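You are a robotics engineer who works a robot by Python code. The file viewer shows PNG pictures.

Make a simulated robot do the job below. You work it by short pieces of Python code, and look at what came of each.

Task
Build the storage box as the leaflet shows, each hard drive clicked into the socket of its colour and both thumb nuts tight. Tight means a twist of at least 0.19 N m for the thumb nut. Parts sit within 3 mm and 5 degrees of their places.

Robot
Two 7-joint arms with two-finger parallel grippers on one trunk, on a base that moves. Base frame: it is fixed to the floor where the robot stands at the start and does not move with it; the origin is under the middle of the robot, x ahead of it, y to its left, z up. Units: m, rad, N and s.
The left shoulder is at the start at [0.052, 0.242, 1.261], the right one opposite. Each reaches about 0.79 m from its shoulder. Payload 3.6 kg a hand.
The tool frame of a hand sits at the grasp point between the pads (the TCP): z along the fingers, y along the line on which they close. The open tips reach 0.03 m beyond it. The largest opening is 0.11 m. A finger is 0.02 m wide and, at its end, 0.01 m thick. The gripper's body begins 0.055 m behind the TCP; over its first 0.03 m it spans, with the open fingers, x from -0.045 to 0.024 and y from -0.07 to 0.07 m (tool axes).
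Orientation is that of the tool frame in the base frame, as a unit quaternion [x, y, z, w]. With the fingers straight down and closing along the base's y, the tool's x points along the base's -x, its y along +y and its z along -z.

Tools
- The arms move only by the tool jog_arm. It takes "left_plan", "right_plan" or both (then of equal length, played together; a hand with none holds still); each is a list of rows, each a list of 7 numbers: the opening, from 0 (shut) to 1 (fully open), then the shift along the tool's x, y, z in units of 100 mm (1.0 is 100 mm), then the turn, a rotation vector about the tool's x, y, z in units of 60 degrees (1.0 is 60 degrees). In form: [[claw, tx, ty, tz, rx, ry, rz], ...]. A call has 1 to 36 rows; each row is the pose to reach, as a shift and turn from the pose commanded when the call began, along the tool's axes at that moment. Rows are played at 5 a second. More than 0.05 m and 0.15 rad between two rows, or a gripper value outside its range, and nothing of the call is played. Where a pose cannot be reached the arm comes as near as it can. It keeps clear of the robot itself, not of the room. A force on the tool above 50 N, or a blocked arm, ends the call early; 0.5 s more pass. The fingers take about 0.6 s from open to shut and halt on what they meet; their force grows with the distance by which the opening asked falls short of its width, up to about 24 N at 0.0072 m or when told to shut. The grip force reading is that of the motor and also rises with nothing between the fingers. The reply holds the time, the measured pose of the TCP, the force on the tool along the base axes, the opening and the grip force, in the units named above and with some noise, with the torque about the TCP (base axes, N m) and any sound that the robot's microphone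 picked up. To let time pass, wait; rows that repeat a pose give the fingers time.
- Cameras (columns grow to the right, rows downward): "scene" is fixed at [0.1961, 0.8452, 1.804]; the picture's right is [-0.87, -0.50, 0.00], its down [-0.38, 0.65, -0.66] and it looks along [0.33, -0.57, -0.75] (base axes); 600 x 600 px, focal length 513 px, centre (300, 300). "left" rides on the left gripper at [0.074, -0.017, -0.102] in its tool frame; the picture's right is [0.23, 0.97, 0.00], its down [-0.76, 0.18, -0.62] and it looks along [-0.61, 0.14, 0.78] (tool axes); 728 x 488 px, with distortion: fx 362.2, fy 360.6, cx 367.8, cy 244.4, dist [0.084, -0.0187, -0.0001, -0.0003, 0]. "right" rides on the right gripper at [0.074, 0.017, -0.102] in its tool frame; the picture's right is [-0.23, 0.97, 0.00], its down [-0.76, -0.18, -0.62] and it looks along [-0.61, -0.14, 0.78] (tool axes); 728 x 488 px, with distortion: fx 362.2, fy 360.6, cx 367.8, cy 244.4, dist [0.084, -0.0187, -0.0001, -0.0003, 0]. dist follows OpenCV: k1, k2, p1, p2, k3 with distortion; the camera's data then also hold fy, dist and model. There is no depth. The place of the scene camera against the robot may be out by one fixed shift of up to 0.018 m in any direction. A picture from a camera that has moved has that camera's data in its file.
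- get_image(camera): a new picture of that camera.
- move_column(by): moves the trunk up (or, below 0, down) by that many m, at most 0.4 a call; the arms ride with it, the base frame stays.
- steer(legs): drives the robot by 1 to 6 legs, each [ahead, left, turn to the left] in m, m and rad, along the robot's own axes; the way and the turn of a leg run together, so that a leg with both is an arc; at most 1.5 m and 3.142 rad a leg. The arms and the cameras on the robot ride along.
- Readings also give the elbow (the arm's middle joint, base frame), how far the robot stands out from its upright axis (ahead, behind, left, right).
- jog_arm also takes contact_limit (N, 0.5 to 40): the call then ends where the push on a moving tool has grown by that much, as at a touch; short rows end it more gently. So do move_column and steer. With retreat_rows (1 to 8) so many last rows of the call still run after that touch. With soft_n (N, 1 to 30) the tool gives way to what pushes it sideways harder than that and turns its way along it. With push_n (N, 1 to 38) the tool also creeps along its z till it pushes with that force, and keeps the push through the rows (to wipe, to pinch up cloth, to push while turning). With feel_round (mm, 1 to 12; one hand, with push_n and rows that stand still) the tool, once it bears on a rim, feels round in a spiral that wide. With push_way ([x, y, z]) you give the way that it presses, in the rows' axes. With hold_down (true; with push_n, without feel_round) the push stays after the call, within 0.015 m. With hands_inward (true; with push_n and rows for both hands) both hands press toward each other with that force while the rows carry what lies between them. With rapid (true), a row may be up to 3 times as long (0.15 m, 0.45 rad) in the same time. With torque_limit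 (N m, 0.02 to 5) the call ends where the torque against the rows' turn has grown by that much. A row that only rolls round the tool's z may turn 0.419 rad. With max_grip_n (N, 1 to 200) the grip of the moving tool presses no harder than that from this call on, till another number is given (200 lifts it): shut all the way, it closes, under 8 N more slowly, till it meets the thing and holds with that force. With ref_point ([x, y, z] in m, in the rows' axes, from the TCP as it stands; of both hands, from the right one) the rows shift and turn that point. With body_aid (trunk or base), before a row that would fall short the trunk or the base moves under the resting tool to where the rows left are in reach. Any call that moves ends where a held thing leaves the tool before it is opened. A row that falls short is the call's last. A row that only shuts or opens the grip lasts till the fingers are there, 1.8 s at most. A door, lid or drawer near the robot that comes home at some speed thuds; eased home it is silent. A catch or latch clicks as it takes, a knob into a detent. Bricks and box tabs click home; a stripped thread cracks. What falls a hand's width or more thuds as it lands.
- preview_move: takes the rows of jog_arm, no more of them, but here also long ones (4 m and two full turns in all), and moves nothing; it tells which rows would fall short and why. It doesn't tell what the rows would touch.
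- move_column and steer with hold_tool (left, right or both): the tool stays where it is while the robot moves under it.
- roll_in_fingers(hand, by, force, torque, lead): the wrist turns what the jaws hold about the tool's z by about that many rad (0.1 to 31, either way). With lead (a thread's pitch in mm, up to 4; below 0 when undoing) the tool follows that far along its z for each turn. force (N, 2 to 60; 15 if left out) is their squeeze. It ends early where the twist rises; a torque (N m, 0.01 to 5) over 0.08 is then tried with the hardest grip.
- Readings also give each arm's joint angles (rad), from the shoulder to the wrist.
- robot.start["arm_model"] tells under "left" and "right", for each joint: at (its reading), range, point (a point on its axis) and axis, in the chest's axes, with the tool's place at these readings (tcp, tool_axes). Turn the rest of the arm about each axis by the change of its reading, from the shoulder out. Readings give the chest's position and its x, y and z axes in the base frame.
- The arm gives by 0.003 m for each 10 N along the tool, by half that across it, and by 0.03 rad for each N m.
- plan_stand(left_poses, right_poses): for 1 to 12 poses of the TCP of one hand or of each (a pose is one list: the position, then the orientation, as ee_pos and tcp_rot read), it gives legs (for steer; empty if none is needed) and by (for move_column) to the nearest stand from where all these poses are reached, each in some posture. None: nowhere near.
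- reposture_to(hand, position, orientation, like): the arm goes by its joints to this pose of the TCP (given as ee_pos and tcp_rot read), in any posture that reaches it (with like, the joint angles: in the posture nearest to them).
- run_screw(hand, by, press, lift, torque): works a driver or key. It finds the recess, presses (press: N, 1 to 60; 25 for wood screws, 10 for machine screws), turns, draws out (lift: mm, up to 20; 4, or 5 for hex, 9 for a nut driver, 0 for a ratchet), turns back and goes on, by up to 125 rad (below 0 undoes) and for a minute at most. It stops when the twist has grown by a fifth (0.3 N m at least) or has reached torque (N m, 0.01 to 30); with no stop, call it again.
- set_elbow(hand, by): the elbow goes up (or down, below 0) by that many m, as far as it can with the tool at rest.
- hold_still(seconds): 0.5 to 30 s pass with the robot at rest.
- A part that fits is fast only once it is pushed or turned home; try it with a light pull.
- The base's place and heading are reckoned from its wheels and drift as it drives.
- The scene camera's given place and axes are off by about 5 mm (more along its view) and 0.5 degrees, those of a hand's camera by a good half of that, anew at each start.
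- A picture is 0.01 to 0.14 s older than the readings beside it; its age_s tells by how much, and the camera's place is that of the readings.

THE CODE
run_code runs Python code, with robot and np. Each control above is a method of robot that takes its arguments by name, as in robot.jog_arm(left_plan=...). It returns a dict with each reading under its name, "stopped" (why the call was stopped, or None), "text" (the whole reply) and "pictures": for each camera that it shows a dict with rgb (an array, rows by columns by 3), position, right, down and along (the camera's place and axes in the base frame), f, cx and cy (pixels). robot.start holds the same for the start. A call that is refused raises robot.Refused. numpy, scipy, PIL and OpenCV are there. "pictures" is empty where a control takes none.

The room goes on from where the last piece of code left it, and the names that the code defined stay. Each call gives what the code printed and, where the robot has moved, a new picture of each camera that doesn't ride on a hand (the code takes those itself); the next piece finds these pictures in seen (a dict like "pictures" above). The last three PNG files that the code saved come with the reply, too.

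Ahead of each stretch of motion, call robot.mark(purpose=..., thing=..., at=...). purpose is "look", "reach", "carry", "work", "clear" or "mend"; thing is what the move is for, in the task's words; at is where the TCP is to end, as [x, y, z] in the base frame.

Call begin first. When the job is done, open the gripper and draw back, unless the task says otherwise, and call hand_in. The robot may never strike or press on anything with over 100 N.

Request:
begin()

```text
The code runs in /workdir/runs/start0.
time_s: 0.0
left_ee_pos: [0.3458, 0.4047, 1.2017]
left_tcp_rot: [-0.001, 1.0, 0.0, 0.0]
left_wrist_force: [0.5, -0.4, -0.1]
left_moment: [0.01, 0.04, 0.0]
left_width: 0.1099
left_gripper_force: 0.1
left_joint angles: [1.639, 1.424, -1.091, 2.056, 2.861, -2.602, 1.744]
left_elbow: [0.1218, 0.549, 1.2734]
right_ee_pos: [0.2801, 0.049, 1.1353]
right_tcp_rot: [0.0, 1.0, 0.0, -0.001]
right_wrist_force: [-0.1, 0.8, 1.0]
right_moment: [0.0, -0.03, -0.02]
right_width: 0.1098
right_gripper_force: 0.1
right_joint angles: [1.932, 0.056, -1.569, 1.991, -1.868, 1.78, -1.772]
right_elbow: [0.3528, -0.2295, 1.3454]
trunk travel left (down, up): [-0.376, 0.387]
robot x, y, heading: [0.0015, -0.0003, -0.003]
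stands out: [0.424, 0.278, 0.615, 0.302]
chest position: [0.0327, -0.0003, 1.2621]
chest axes: [[0.9961, 0.0, -0.0886], [0.0, 1.0, -0.0002], [0.0886, 0.0002, 0.9961]]
at 0 s; pictures: scene
```

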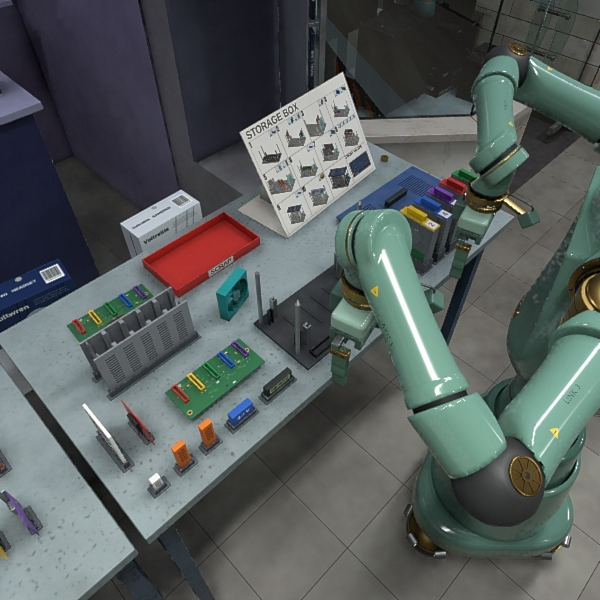

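```python
from PIL import Image
import cv2, json
print(robot.start.keys())
print({k:v for k,v in robot.start.items() if k not in('pictures','text')})
P={}
for c in ['scene','left','right']:
    r=robot.get_image(camera=c)
    p=r['pictures'][c]
    P[c]=p
    print(c,{k:v for k,v in p.items() if k!='rgb'})
    im=Image.fromarray(p['rgb'])
    if c=='scene': im=im.resize((1800,1800),Image.LANCZOS)
    im.save(f'{c}0.png')
```

```text
dict_keys(['stopped', 'text', 'time_s', 'left_ee_pos', 'left_tcp_rot', 'left_wrist_force', 'left_moment', 'left_width', 'left_gripper_force', 'left_joint angles', 'left_elbow', 'right_ee_pos', 'right_tcp_rot', 'right_wrist_force', 'right_moment', 'right_width', 'right_gripper_force', 'right_joint angles', 'right_elbow', 'trunk travel left (down, up)', 'robot x, y, heading', 'stands out', 'chest position', 'chest axes', 'pictures', 'arm_model'])
{'stopped': None, 'time_s': 0.0, 'left_ee_pos': [0.3458, 0.4047, 1.2017], 'left_tcp_rot': [-0.001, 1.0, 0.0, 0.0], 'left_wrist_force': [0.5, -0.4, -0.1], 'left_moment': [0.01, 0.04, 0.0], 'left_width': 0.1099, 'left_gripper_force': 0.1, 'left_joint angles': [1.639, 1.424, -1.091, 2.056, 2.861, -2.602, 1.744], 'left_elbow': [0.1218, 0.549, 1.2734], 'right_ee_pos': [0.2801, 0.049, 1.1353], 'right_tcp_rot': [0.0, 1.0, 0.0, -0.001], 'right_wrist_force': [-0.1, 0.8, 1.0], 'right_moment': [0.0, -0.03, -0.02], 'right_width': 0.1098, 'right_gripper_force': 0.1, 'right_joint angles': [1.932, 0.056, -1.569, 1.991, -1.868, 1.78, -1.772], 'right_elbow': [0.3528, -0.2295, 1.3454], 'trunk travel left (down, up)': [-0.376, 0.387], 'robot x, y, heading': [0.0015, -0.0003, -0.003], 'stands out': [0.424, 0.278, 0.615, 0.302], 'chest position': [0.0327, -0.0003, 1.2621], 'chest axes': [[0.9961, 0.0, -0.0886], [0.0, 1.0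, -0.0002], [0.0886, 0.0002, 0.9961]], 'arm_model': {'left': {'at': [1.63852, 1.42384, -1.09153, 2.05617, 2.8599, -2.60194, 1.74428], 'range': [[-1.15192, 2.96706], [-0.40143, 2.56563], [-2.56563, 2.56563], [0.03491, 2.51327], [-2.86234, 2.86234], [-2.86234, 2.86234], [-3.00197, 3.00197]], 'point': [[0.0195, 0.1734, 0.0003], [0.0195, 0.2414, 0.0003], [0.0331, 0.334, 0.0012], [0.0897, 0.5463, 0.0186], [0.1675, 0.5169, 0.0679], [0.3004, 0.404, 0.157], [0.3053, 0.404, 0.1022]], 'axis': [[0.0, -1.0, -0.0002], [-0.0681, -0.0002, 0.9977], [-0.1461, -0.9892, -0.0102], [0.5156, -0.0673, -0.8542], [-0.6787, 0.5765, -0.455], [-0.8942, 0.1484, 0.4224], [-0.0889, -0.0003, 0.996]], 'slides': [False, False, False, False, False, False, False], 'tcp': [0.3173, 0.404, -0.0322], 'tool_axes': [[-0.996, -0.0011, -0.0889], [-0.0011, 1.0, 0.0002], [0.0889, 0.0003, -0.996]]}, 'right': {'at': [1.93156, 0.0562, -1.56853, 1.99142, -1.86803, 1.78058, -1.77133], 'range': [[-1.15192, 2.96706], [-0.40143, 2.56563], [-2.56563, 2.56563], [0.03491, 2.51327], [-2.86234, 2.86234], [-2.86234, 2.86234], [-3.00197, 3.00197]], 'point': [[0.0195, -0.174, 0.0002], [0.0195, -0.242, 0.0002], [0.1069, -0.2473, 0.0332], [0.3124, -0.2304, 0.1109], [0.3071, -0.1339, 0.1091], [0.2416, 0.0491, 0.0849], [0.2465, 0.0491, 0.0301]], 'axis': [[0.0, -1.0, -0.0002], [0.3533, 0.0002, -0.9355], [0.934, -0.0562, 0.3528], [-0.3534, -0.0025, 0.9355], [-0.3342, 0.9343, -0.1238], [-0.8009, 0.1729, -0.5733], [0.0886, 0.0004, -0.9961]], 'slides': [False, False, False, False, False, False, False], 'tcp': [0.2585, 0.0491, -0.1044], 'tool_axes': [[-0.9961, 0.0003, -0.0886], [0.0003, 1.0, 0.0004], [0.0886, 0.0004, -0.9961]]}}}
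scene {'position': array([0.1961, 0.8452, 1.804 ]), 'right': array([-0.8653, -0.5012,  0.    ]), 'down': array([-0.3759,  0.6489, -0.6615]), 'along': array([ 0.3316, -0.5724, -0.7499]), 'f': 512.8, 'cx': 300.0, 'cy': 300.0, 'age_s': 0.087}
left {'position': array([0.2728, 0.3877, 1.304 ]), 'right': array([-0.2266,  0.974 , -0.0023]), 'down': array([0.7621, 0.1787, 0.6223]), 'along': array([ 0.6065,  0.1393, -0.7828]), 'f': 362.2, 'cx': 367.8, 'cy': 244.4, 'fy': 360.6, 'dist': array([ 0.084 , -0.0187, -0.0001, -0.0003,  0.    ]), 'model': 'radial', 'age_s': 0.096}
right {'position': array([0.2064, 0.0659, 1.2377]), 'right': array([ 0.2281,  0.9737, -0.0011]), 'down': array([ 0.7631, -0.1781,  0.6213]), 'along': array([ 0.6047, -0.1424, -0.7836]), 'f': 362.2, 'cx': 367.8, 'cy': 244.4, 'fy': 360.6, 'dist': array([ 0.084 , -0.0187, -0.0001, -0.0003,  0.    ]), 'model': 'radial', 'age_s': 0.081}
at 0 s; pictures: scene0.png, left0.png, right0.png
```

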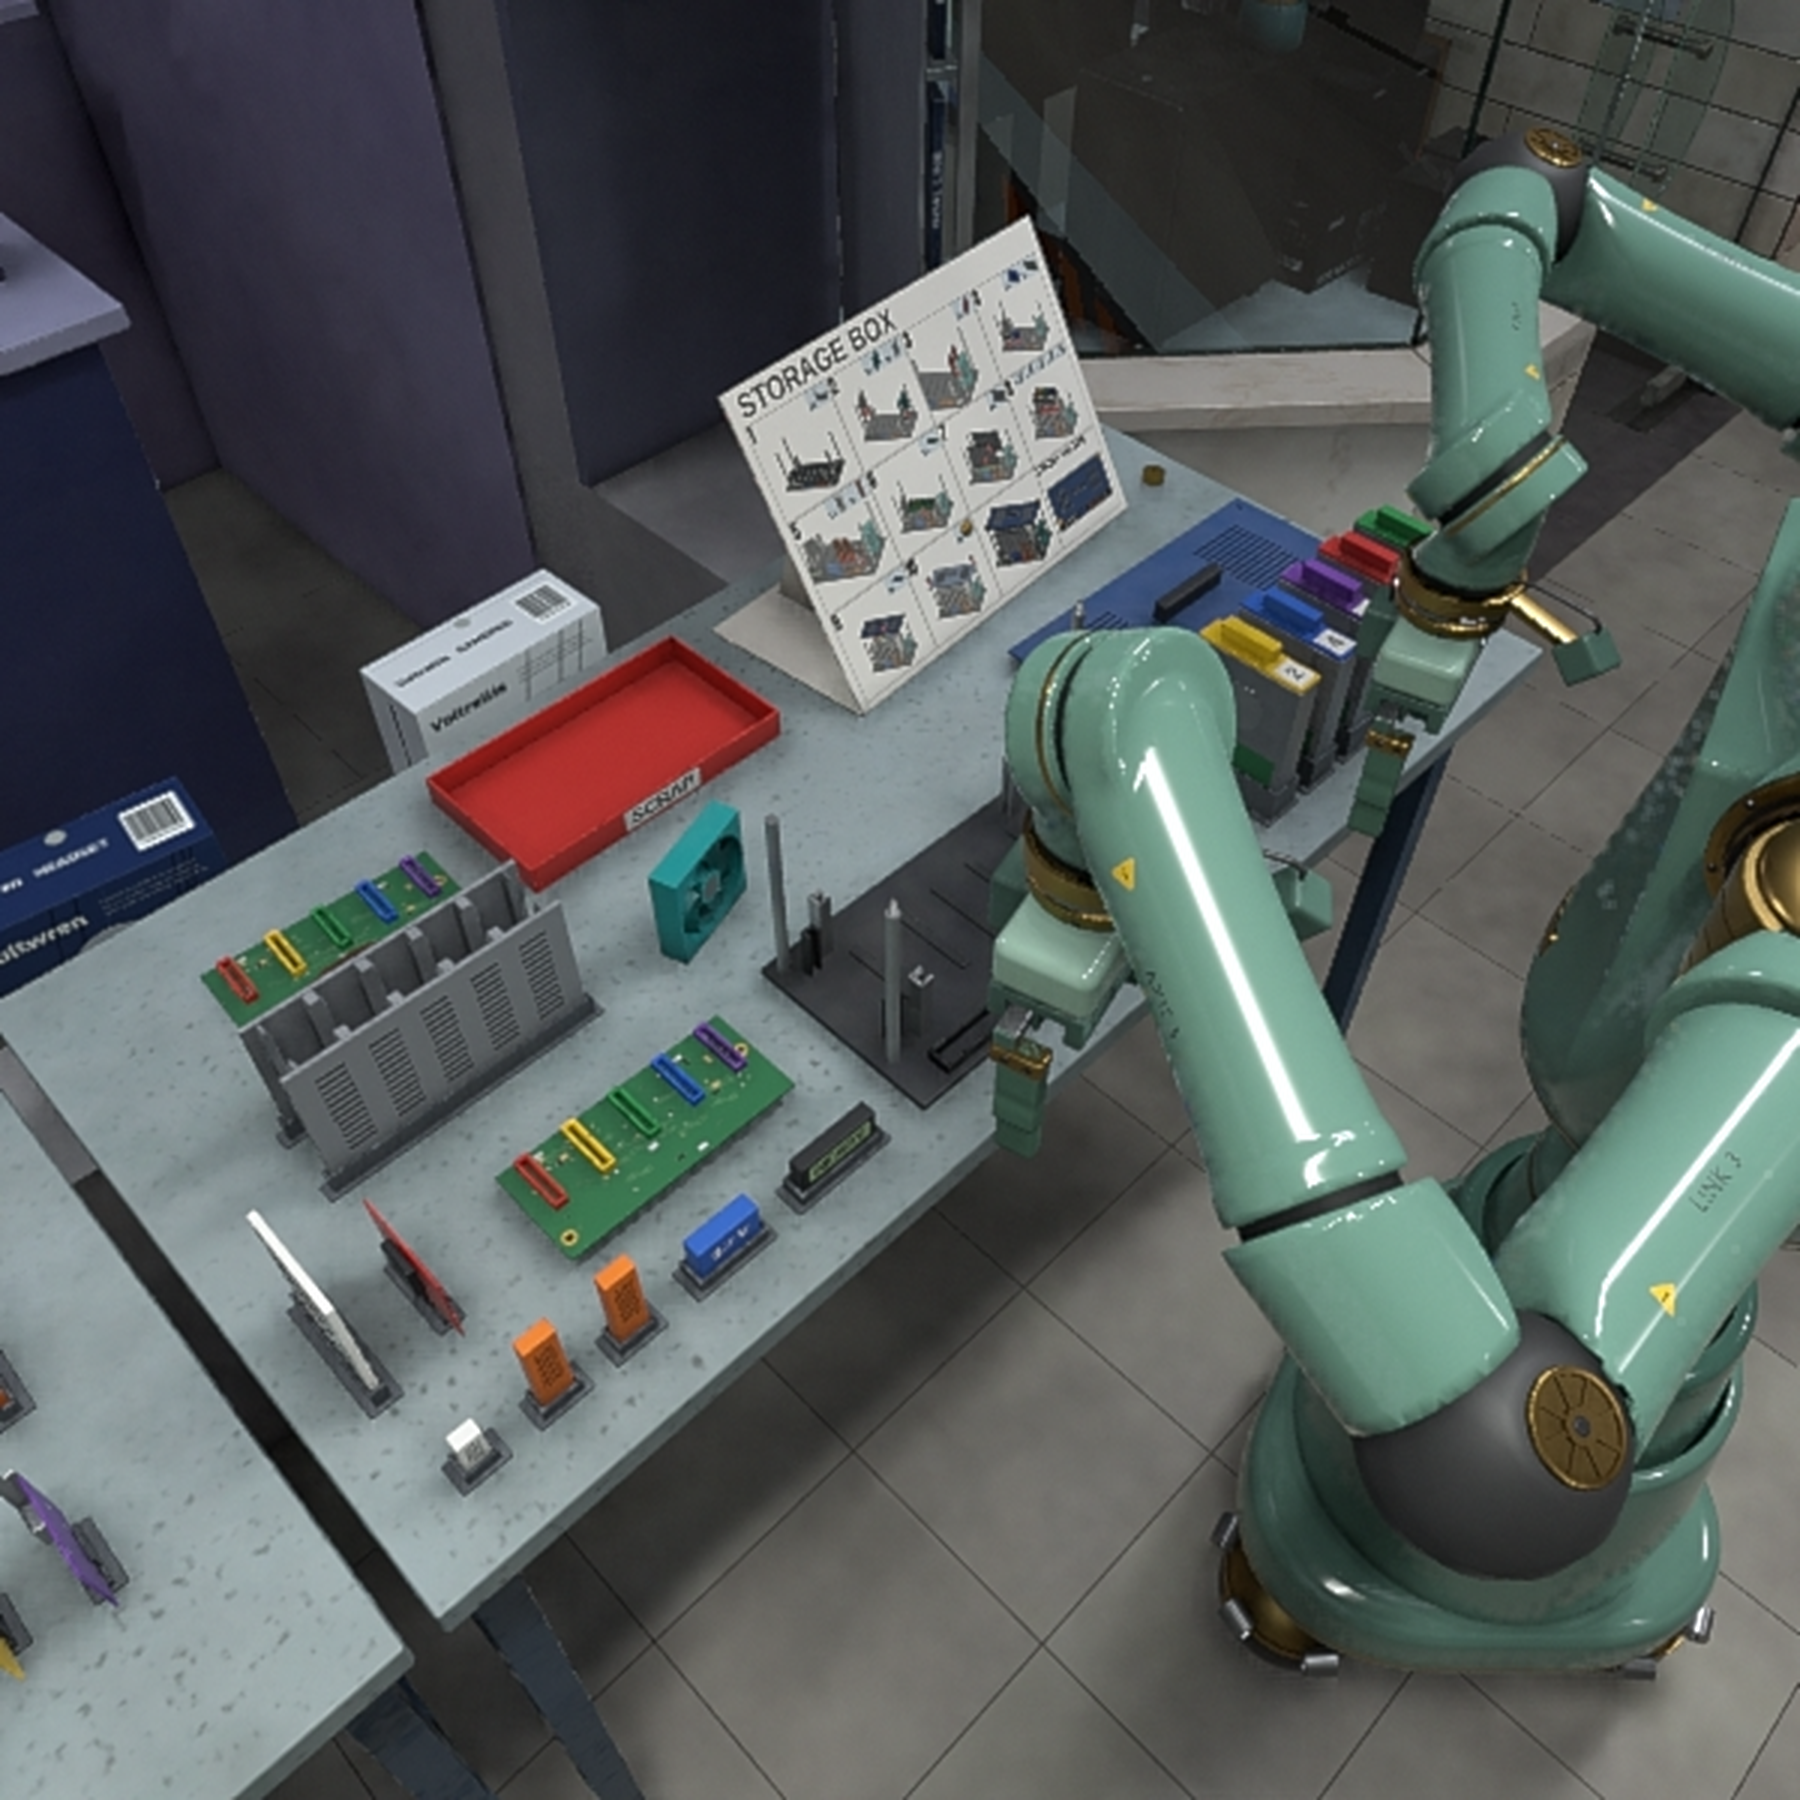

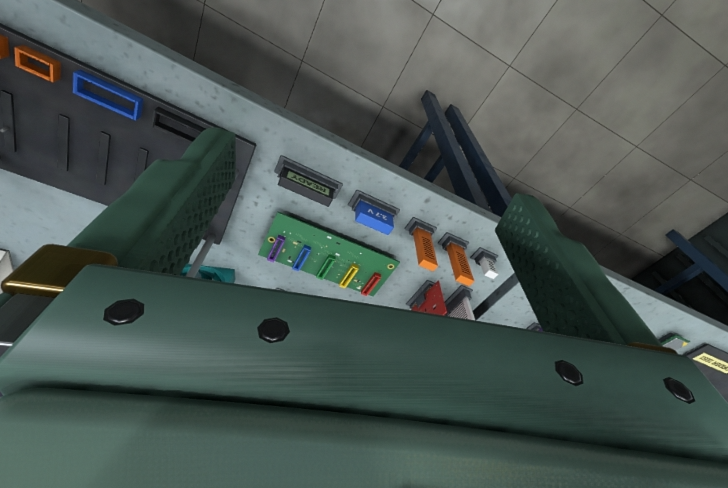

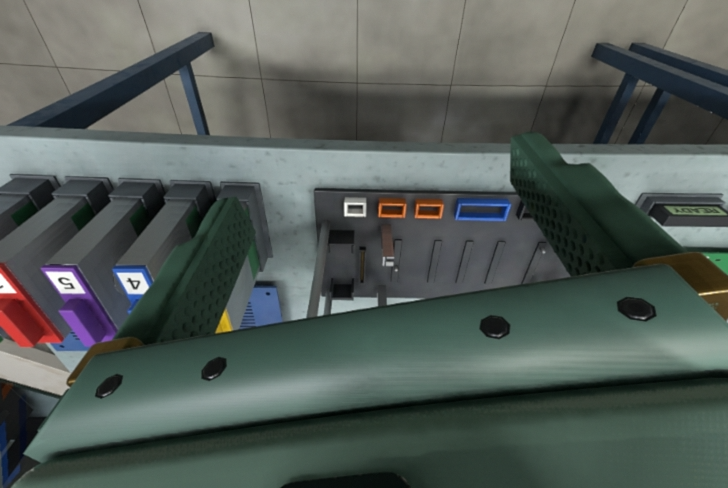

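```python
def avg(c,n=8):
    acc=None
    for i in range(n):
        p=robot.get_image(camera=c)['pictures'][c]
        acc=p['rgb'].astype(np.float32) if acc is None else acc+p['rgb']
    p=dict(p); p['rgb']=np.clip(acc/n,0,255).round().astype(np.uint8)
    return p
S0=avg('scene',12)
src=np.float32([[719,397],[1030,215],[1128,510],[862,713]])/3-0.33
M=cv2.getPerspectiveTransform(src,np.float32([[0,0],[1600,0],[1600,1200],[0,1200]]))
w=cv2.warpPerspective(S0['rgb'],M,(1600,1200),flags=cv2.INTER_CUBIC)
Image.fromarray(w).save('leaf.png')
def crop(p,x0,y0,x1,y1,s,name):
    im=p['rgb'] if isinstance(p,dict) else p
    Image.fromarray(im[y0:y1,x0:x1]).resize((int((x1-x0)*s),int((y1-y0)*s)),Image.BICUBIC).save(name)
crop(S0,0,240,300,600,5,'a.png')
crop(S0,230,120,520,400,6,'b.png')
```

```text
at 0 s; pictures: leaf.png, a.png, b.png
```

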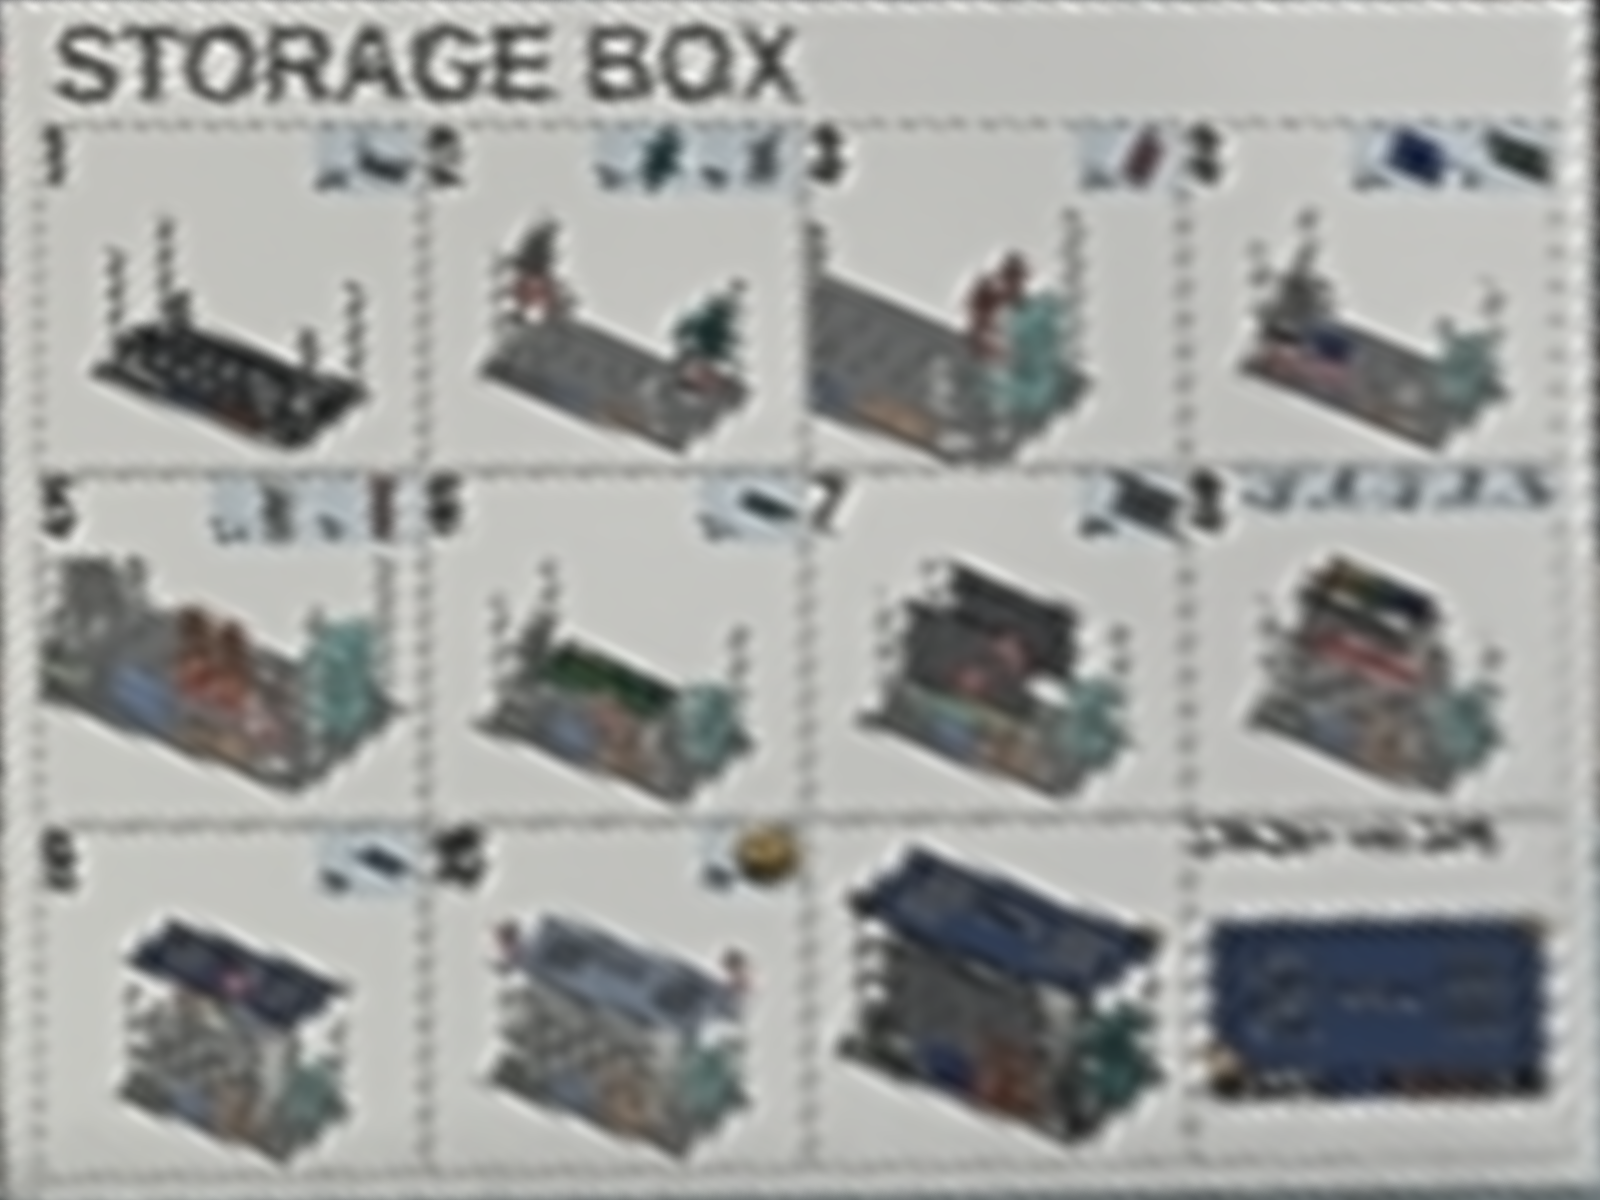

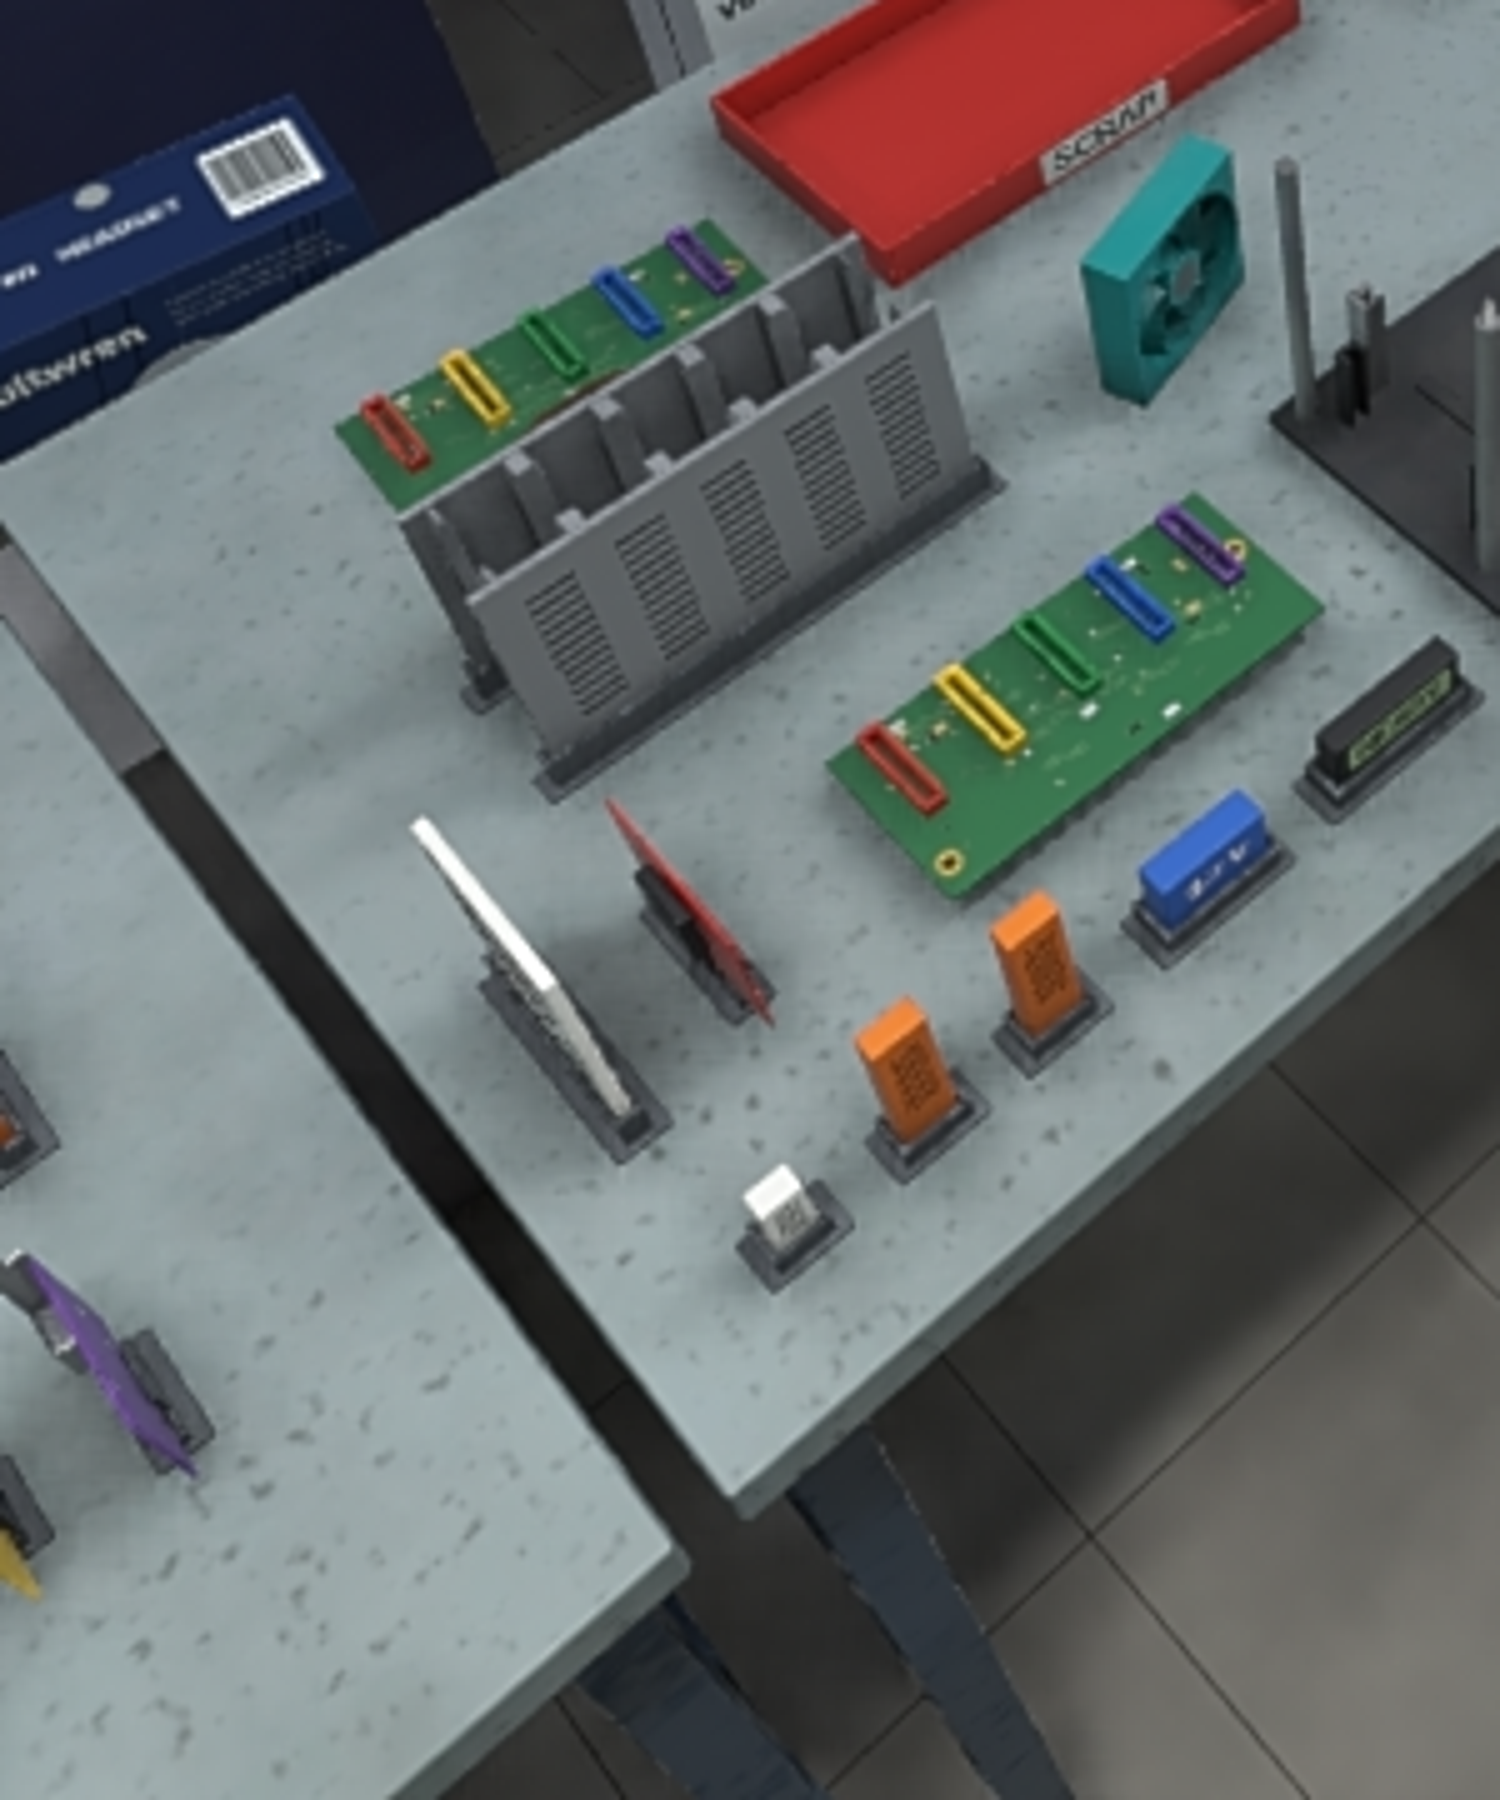

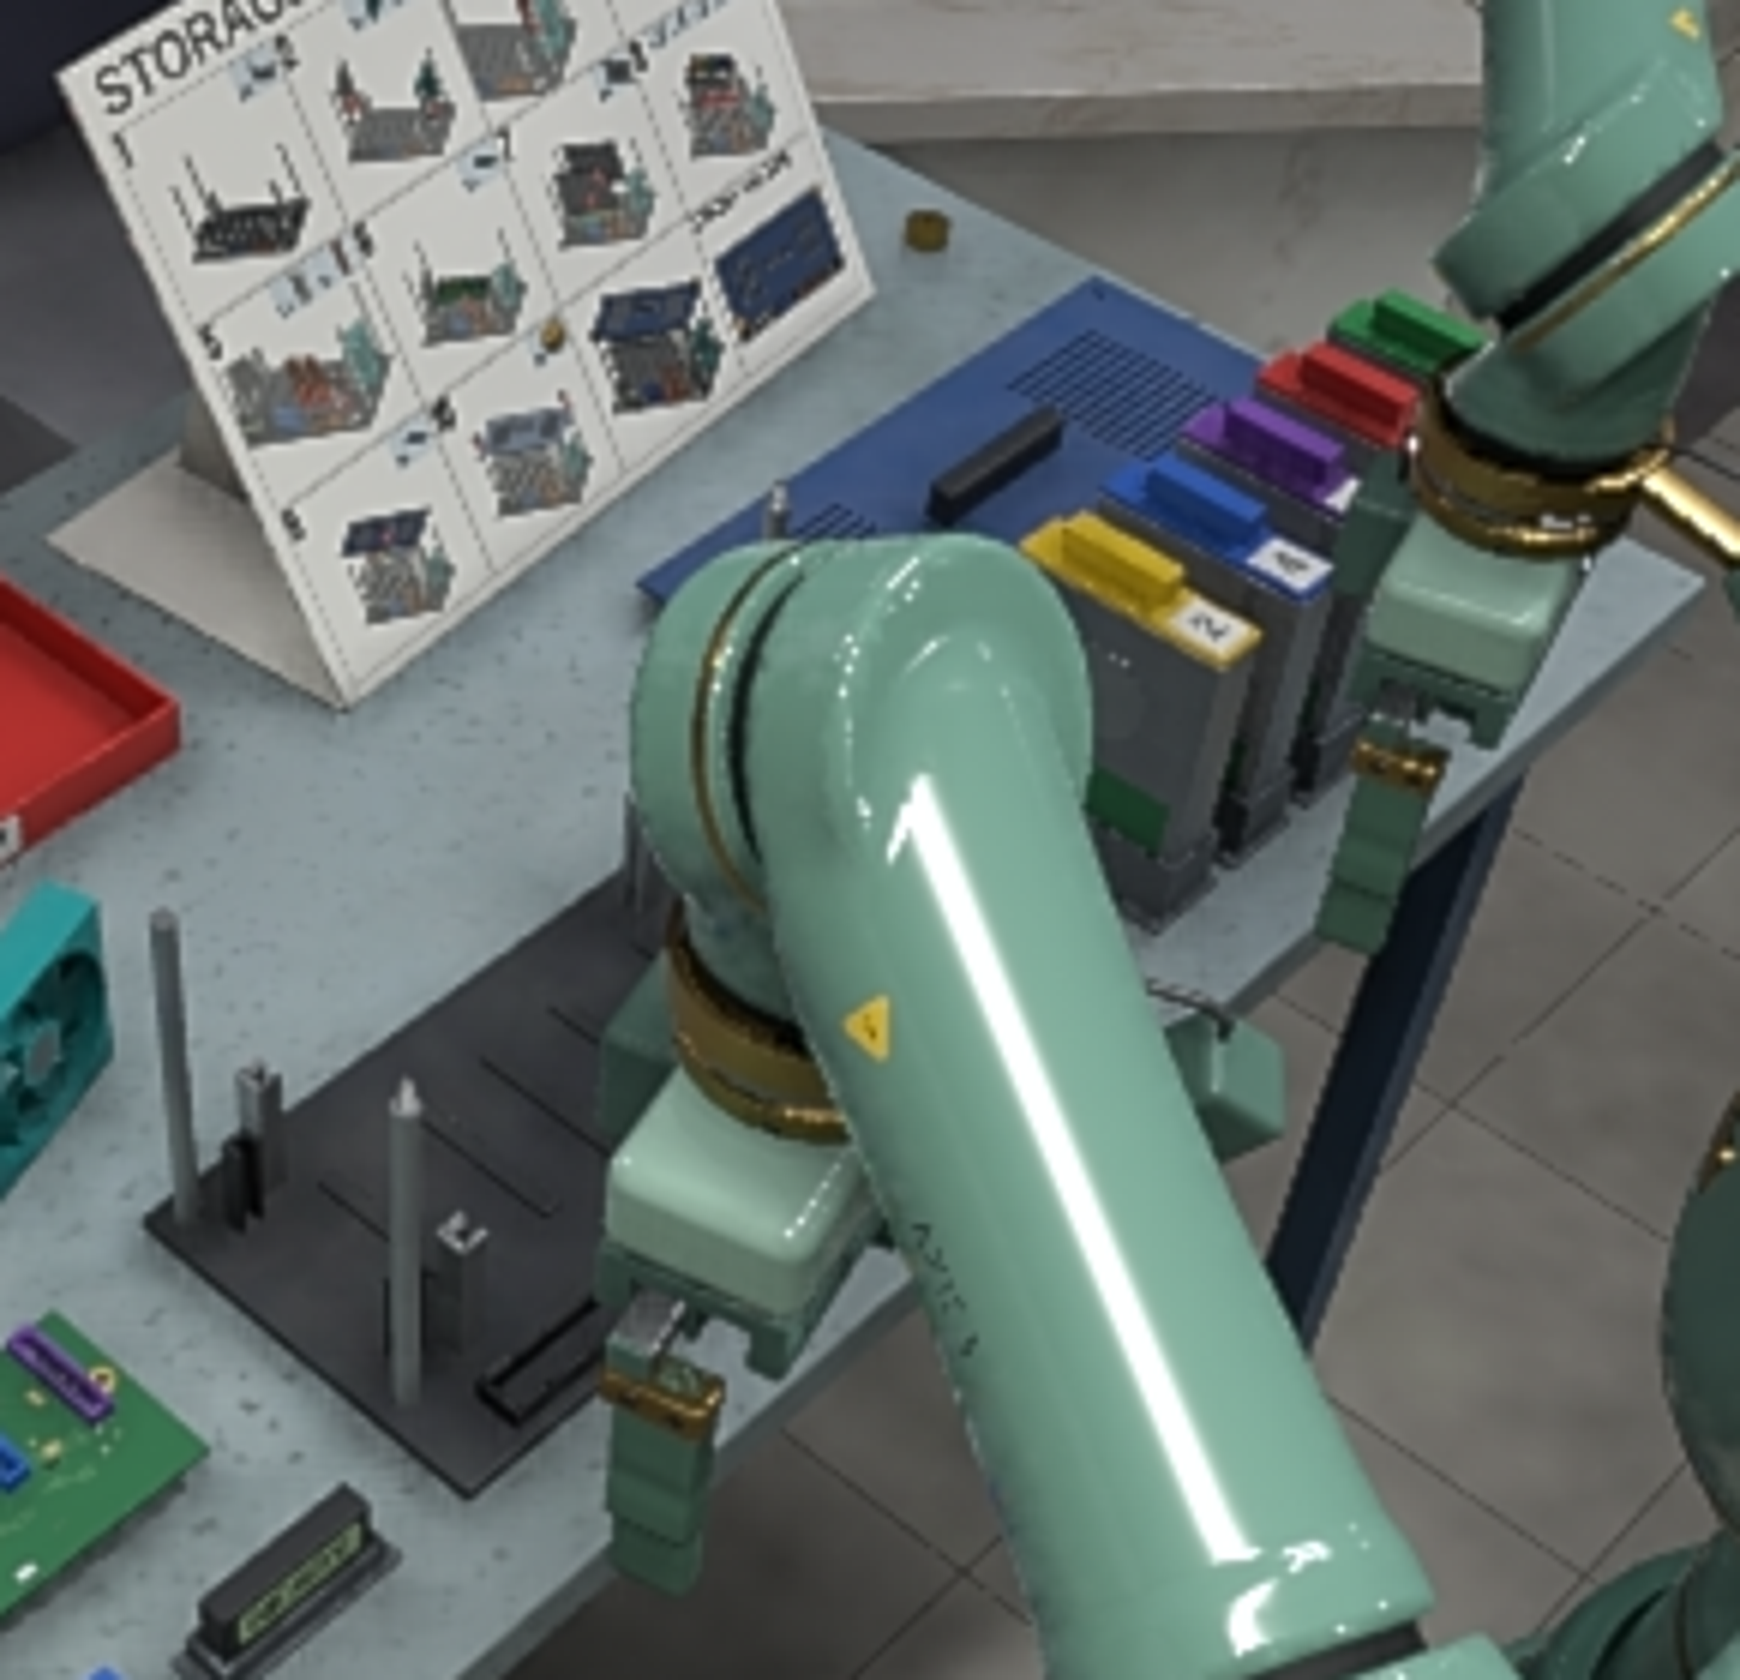

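```python
from scipy.spatial.transform import Rotation as Rot
L0=avg('left',6); R0=avg('right',6)
def Kd(p):
    K=np.array([[p['f'],0,p['cx']],[0,p.get('fy',p['f']),p['cy']],[0,0,1.]])
    return K,np.array(p.get('dist',np.zeros(5)),float)
def camR(p):
    M=np.stack([p['right'],p['down'],p['along']],1)
    U,_,Vt=np.linalg.svd(M); return U@Vt
def ray(p,u,v):
    K,d=Kd(p)
    x=cv2.undistortPointsIter(np.array([[[u,v]]],float),K,d,None,None,(3,50,1e-9))[0,0]
    r=camR(p)@np.array([x[0],x[1],1.]); return np.array(p['position'],float),r/np.linalg.norm(r)
def proj(p,X):
    X=np.atleast_2d(np.array(X,float)); K,d=Kd(p)
    c=(X-p['position'])@camR(p)
    x=c[:,0]/c[:,2]; y=c[:,1]/c[:,2]; r2=x*x+y*y
    f=1+d[0]*r2+d[1]*r2*r2+d[4]*r2**3
    xd=x*f+2*d[2]*x*y+d[3]*(r2+2*x*x); yd=y*f+d[2]*(r2+2*y*y)+2*d[3]*x*y
    return np.stack([K[0,0]*xd+K[0,2],K[1,1]*yd+K[1,2]],1)
def onz(p,u,v,z):
    o,r=ray(p,u,v); return o+r*(z-o[2])/r[2]
def tri(*obs):
    A=np.zeros((3,3));b=np.zeros(3);rs=[]
    for p,u,v in obs:
        o,r=ray(p,u,v);Q=np.eye(3)-np.outer(r,r);A+=Q;b+=Q@o;rs.append((o,Q))
    X=np.linalg.solve(A,b)
    return X.round(4),[round(float(np.linalg.norm(Q@(X-o)))*1000,1) for o,Q in rs]
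np.set_printoptions(precision=4,suppress=True,linewidth=160)
def cropg(p,x0,y0,x1,y1,s,name,step=None,gain=1.0):
    im=p['rgb'] if isinstance(p,dict) else p
    c=im[y0:y1,x0:x1]
    if gain!=1.0: c=(255*(c/255.)**(1/gain)).astype(np.uint8)
    c=np.ascontiguousarray(cv2.resize(c,None,fx=s,fy=s,interpolation=cv2.INTER_CUBIC))
    step=step or (10 if s>=6 else 20 if s>=3 else 50)
    for x in range(-(-x0//step)*step,x1,step):
        X=int((x-x0+.5)*s); cv2.line(c,(X,0),(X,8),(255,255,0),1); cv2.putText(c,str(x),(X-12,22),0,.42,(255,255,0),1)
        for y in range(-(-y0//step)*step,y1,step):
            Y=int((y-y0+.5)*s); cv2.circle(c,(X,Y),1,(255,0,255),-1)
    for y in range(-(-y0//step)*step,y1,step):
        Y=int((y-y0+.5)*s); cv2.line(c,(0,Y),(8,Y),(255,255,0),1); cv2.putText(c,str(y),(10,Y+4),0,.42,(255,255,0),1)
    Image.fromarray(c).save(name)
cropg(L0,220,120,540,330,5,'a.png')
cropg(R0,220,160,728,330,3.5,'b.png',gain=1.4)
cropg(S0,130,320,330,520,8,'c.png')
```

```text
at 0 s; pictures: a.png, b.png, c.png
```

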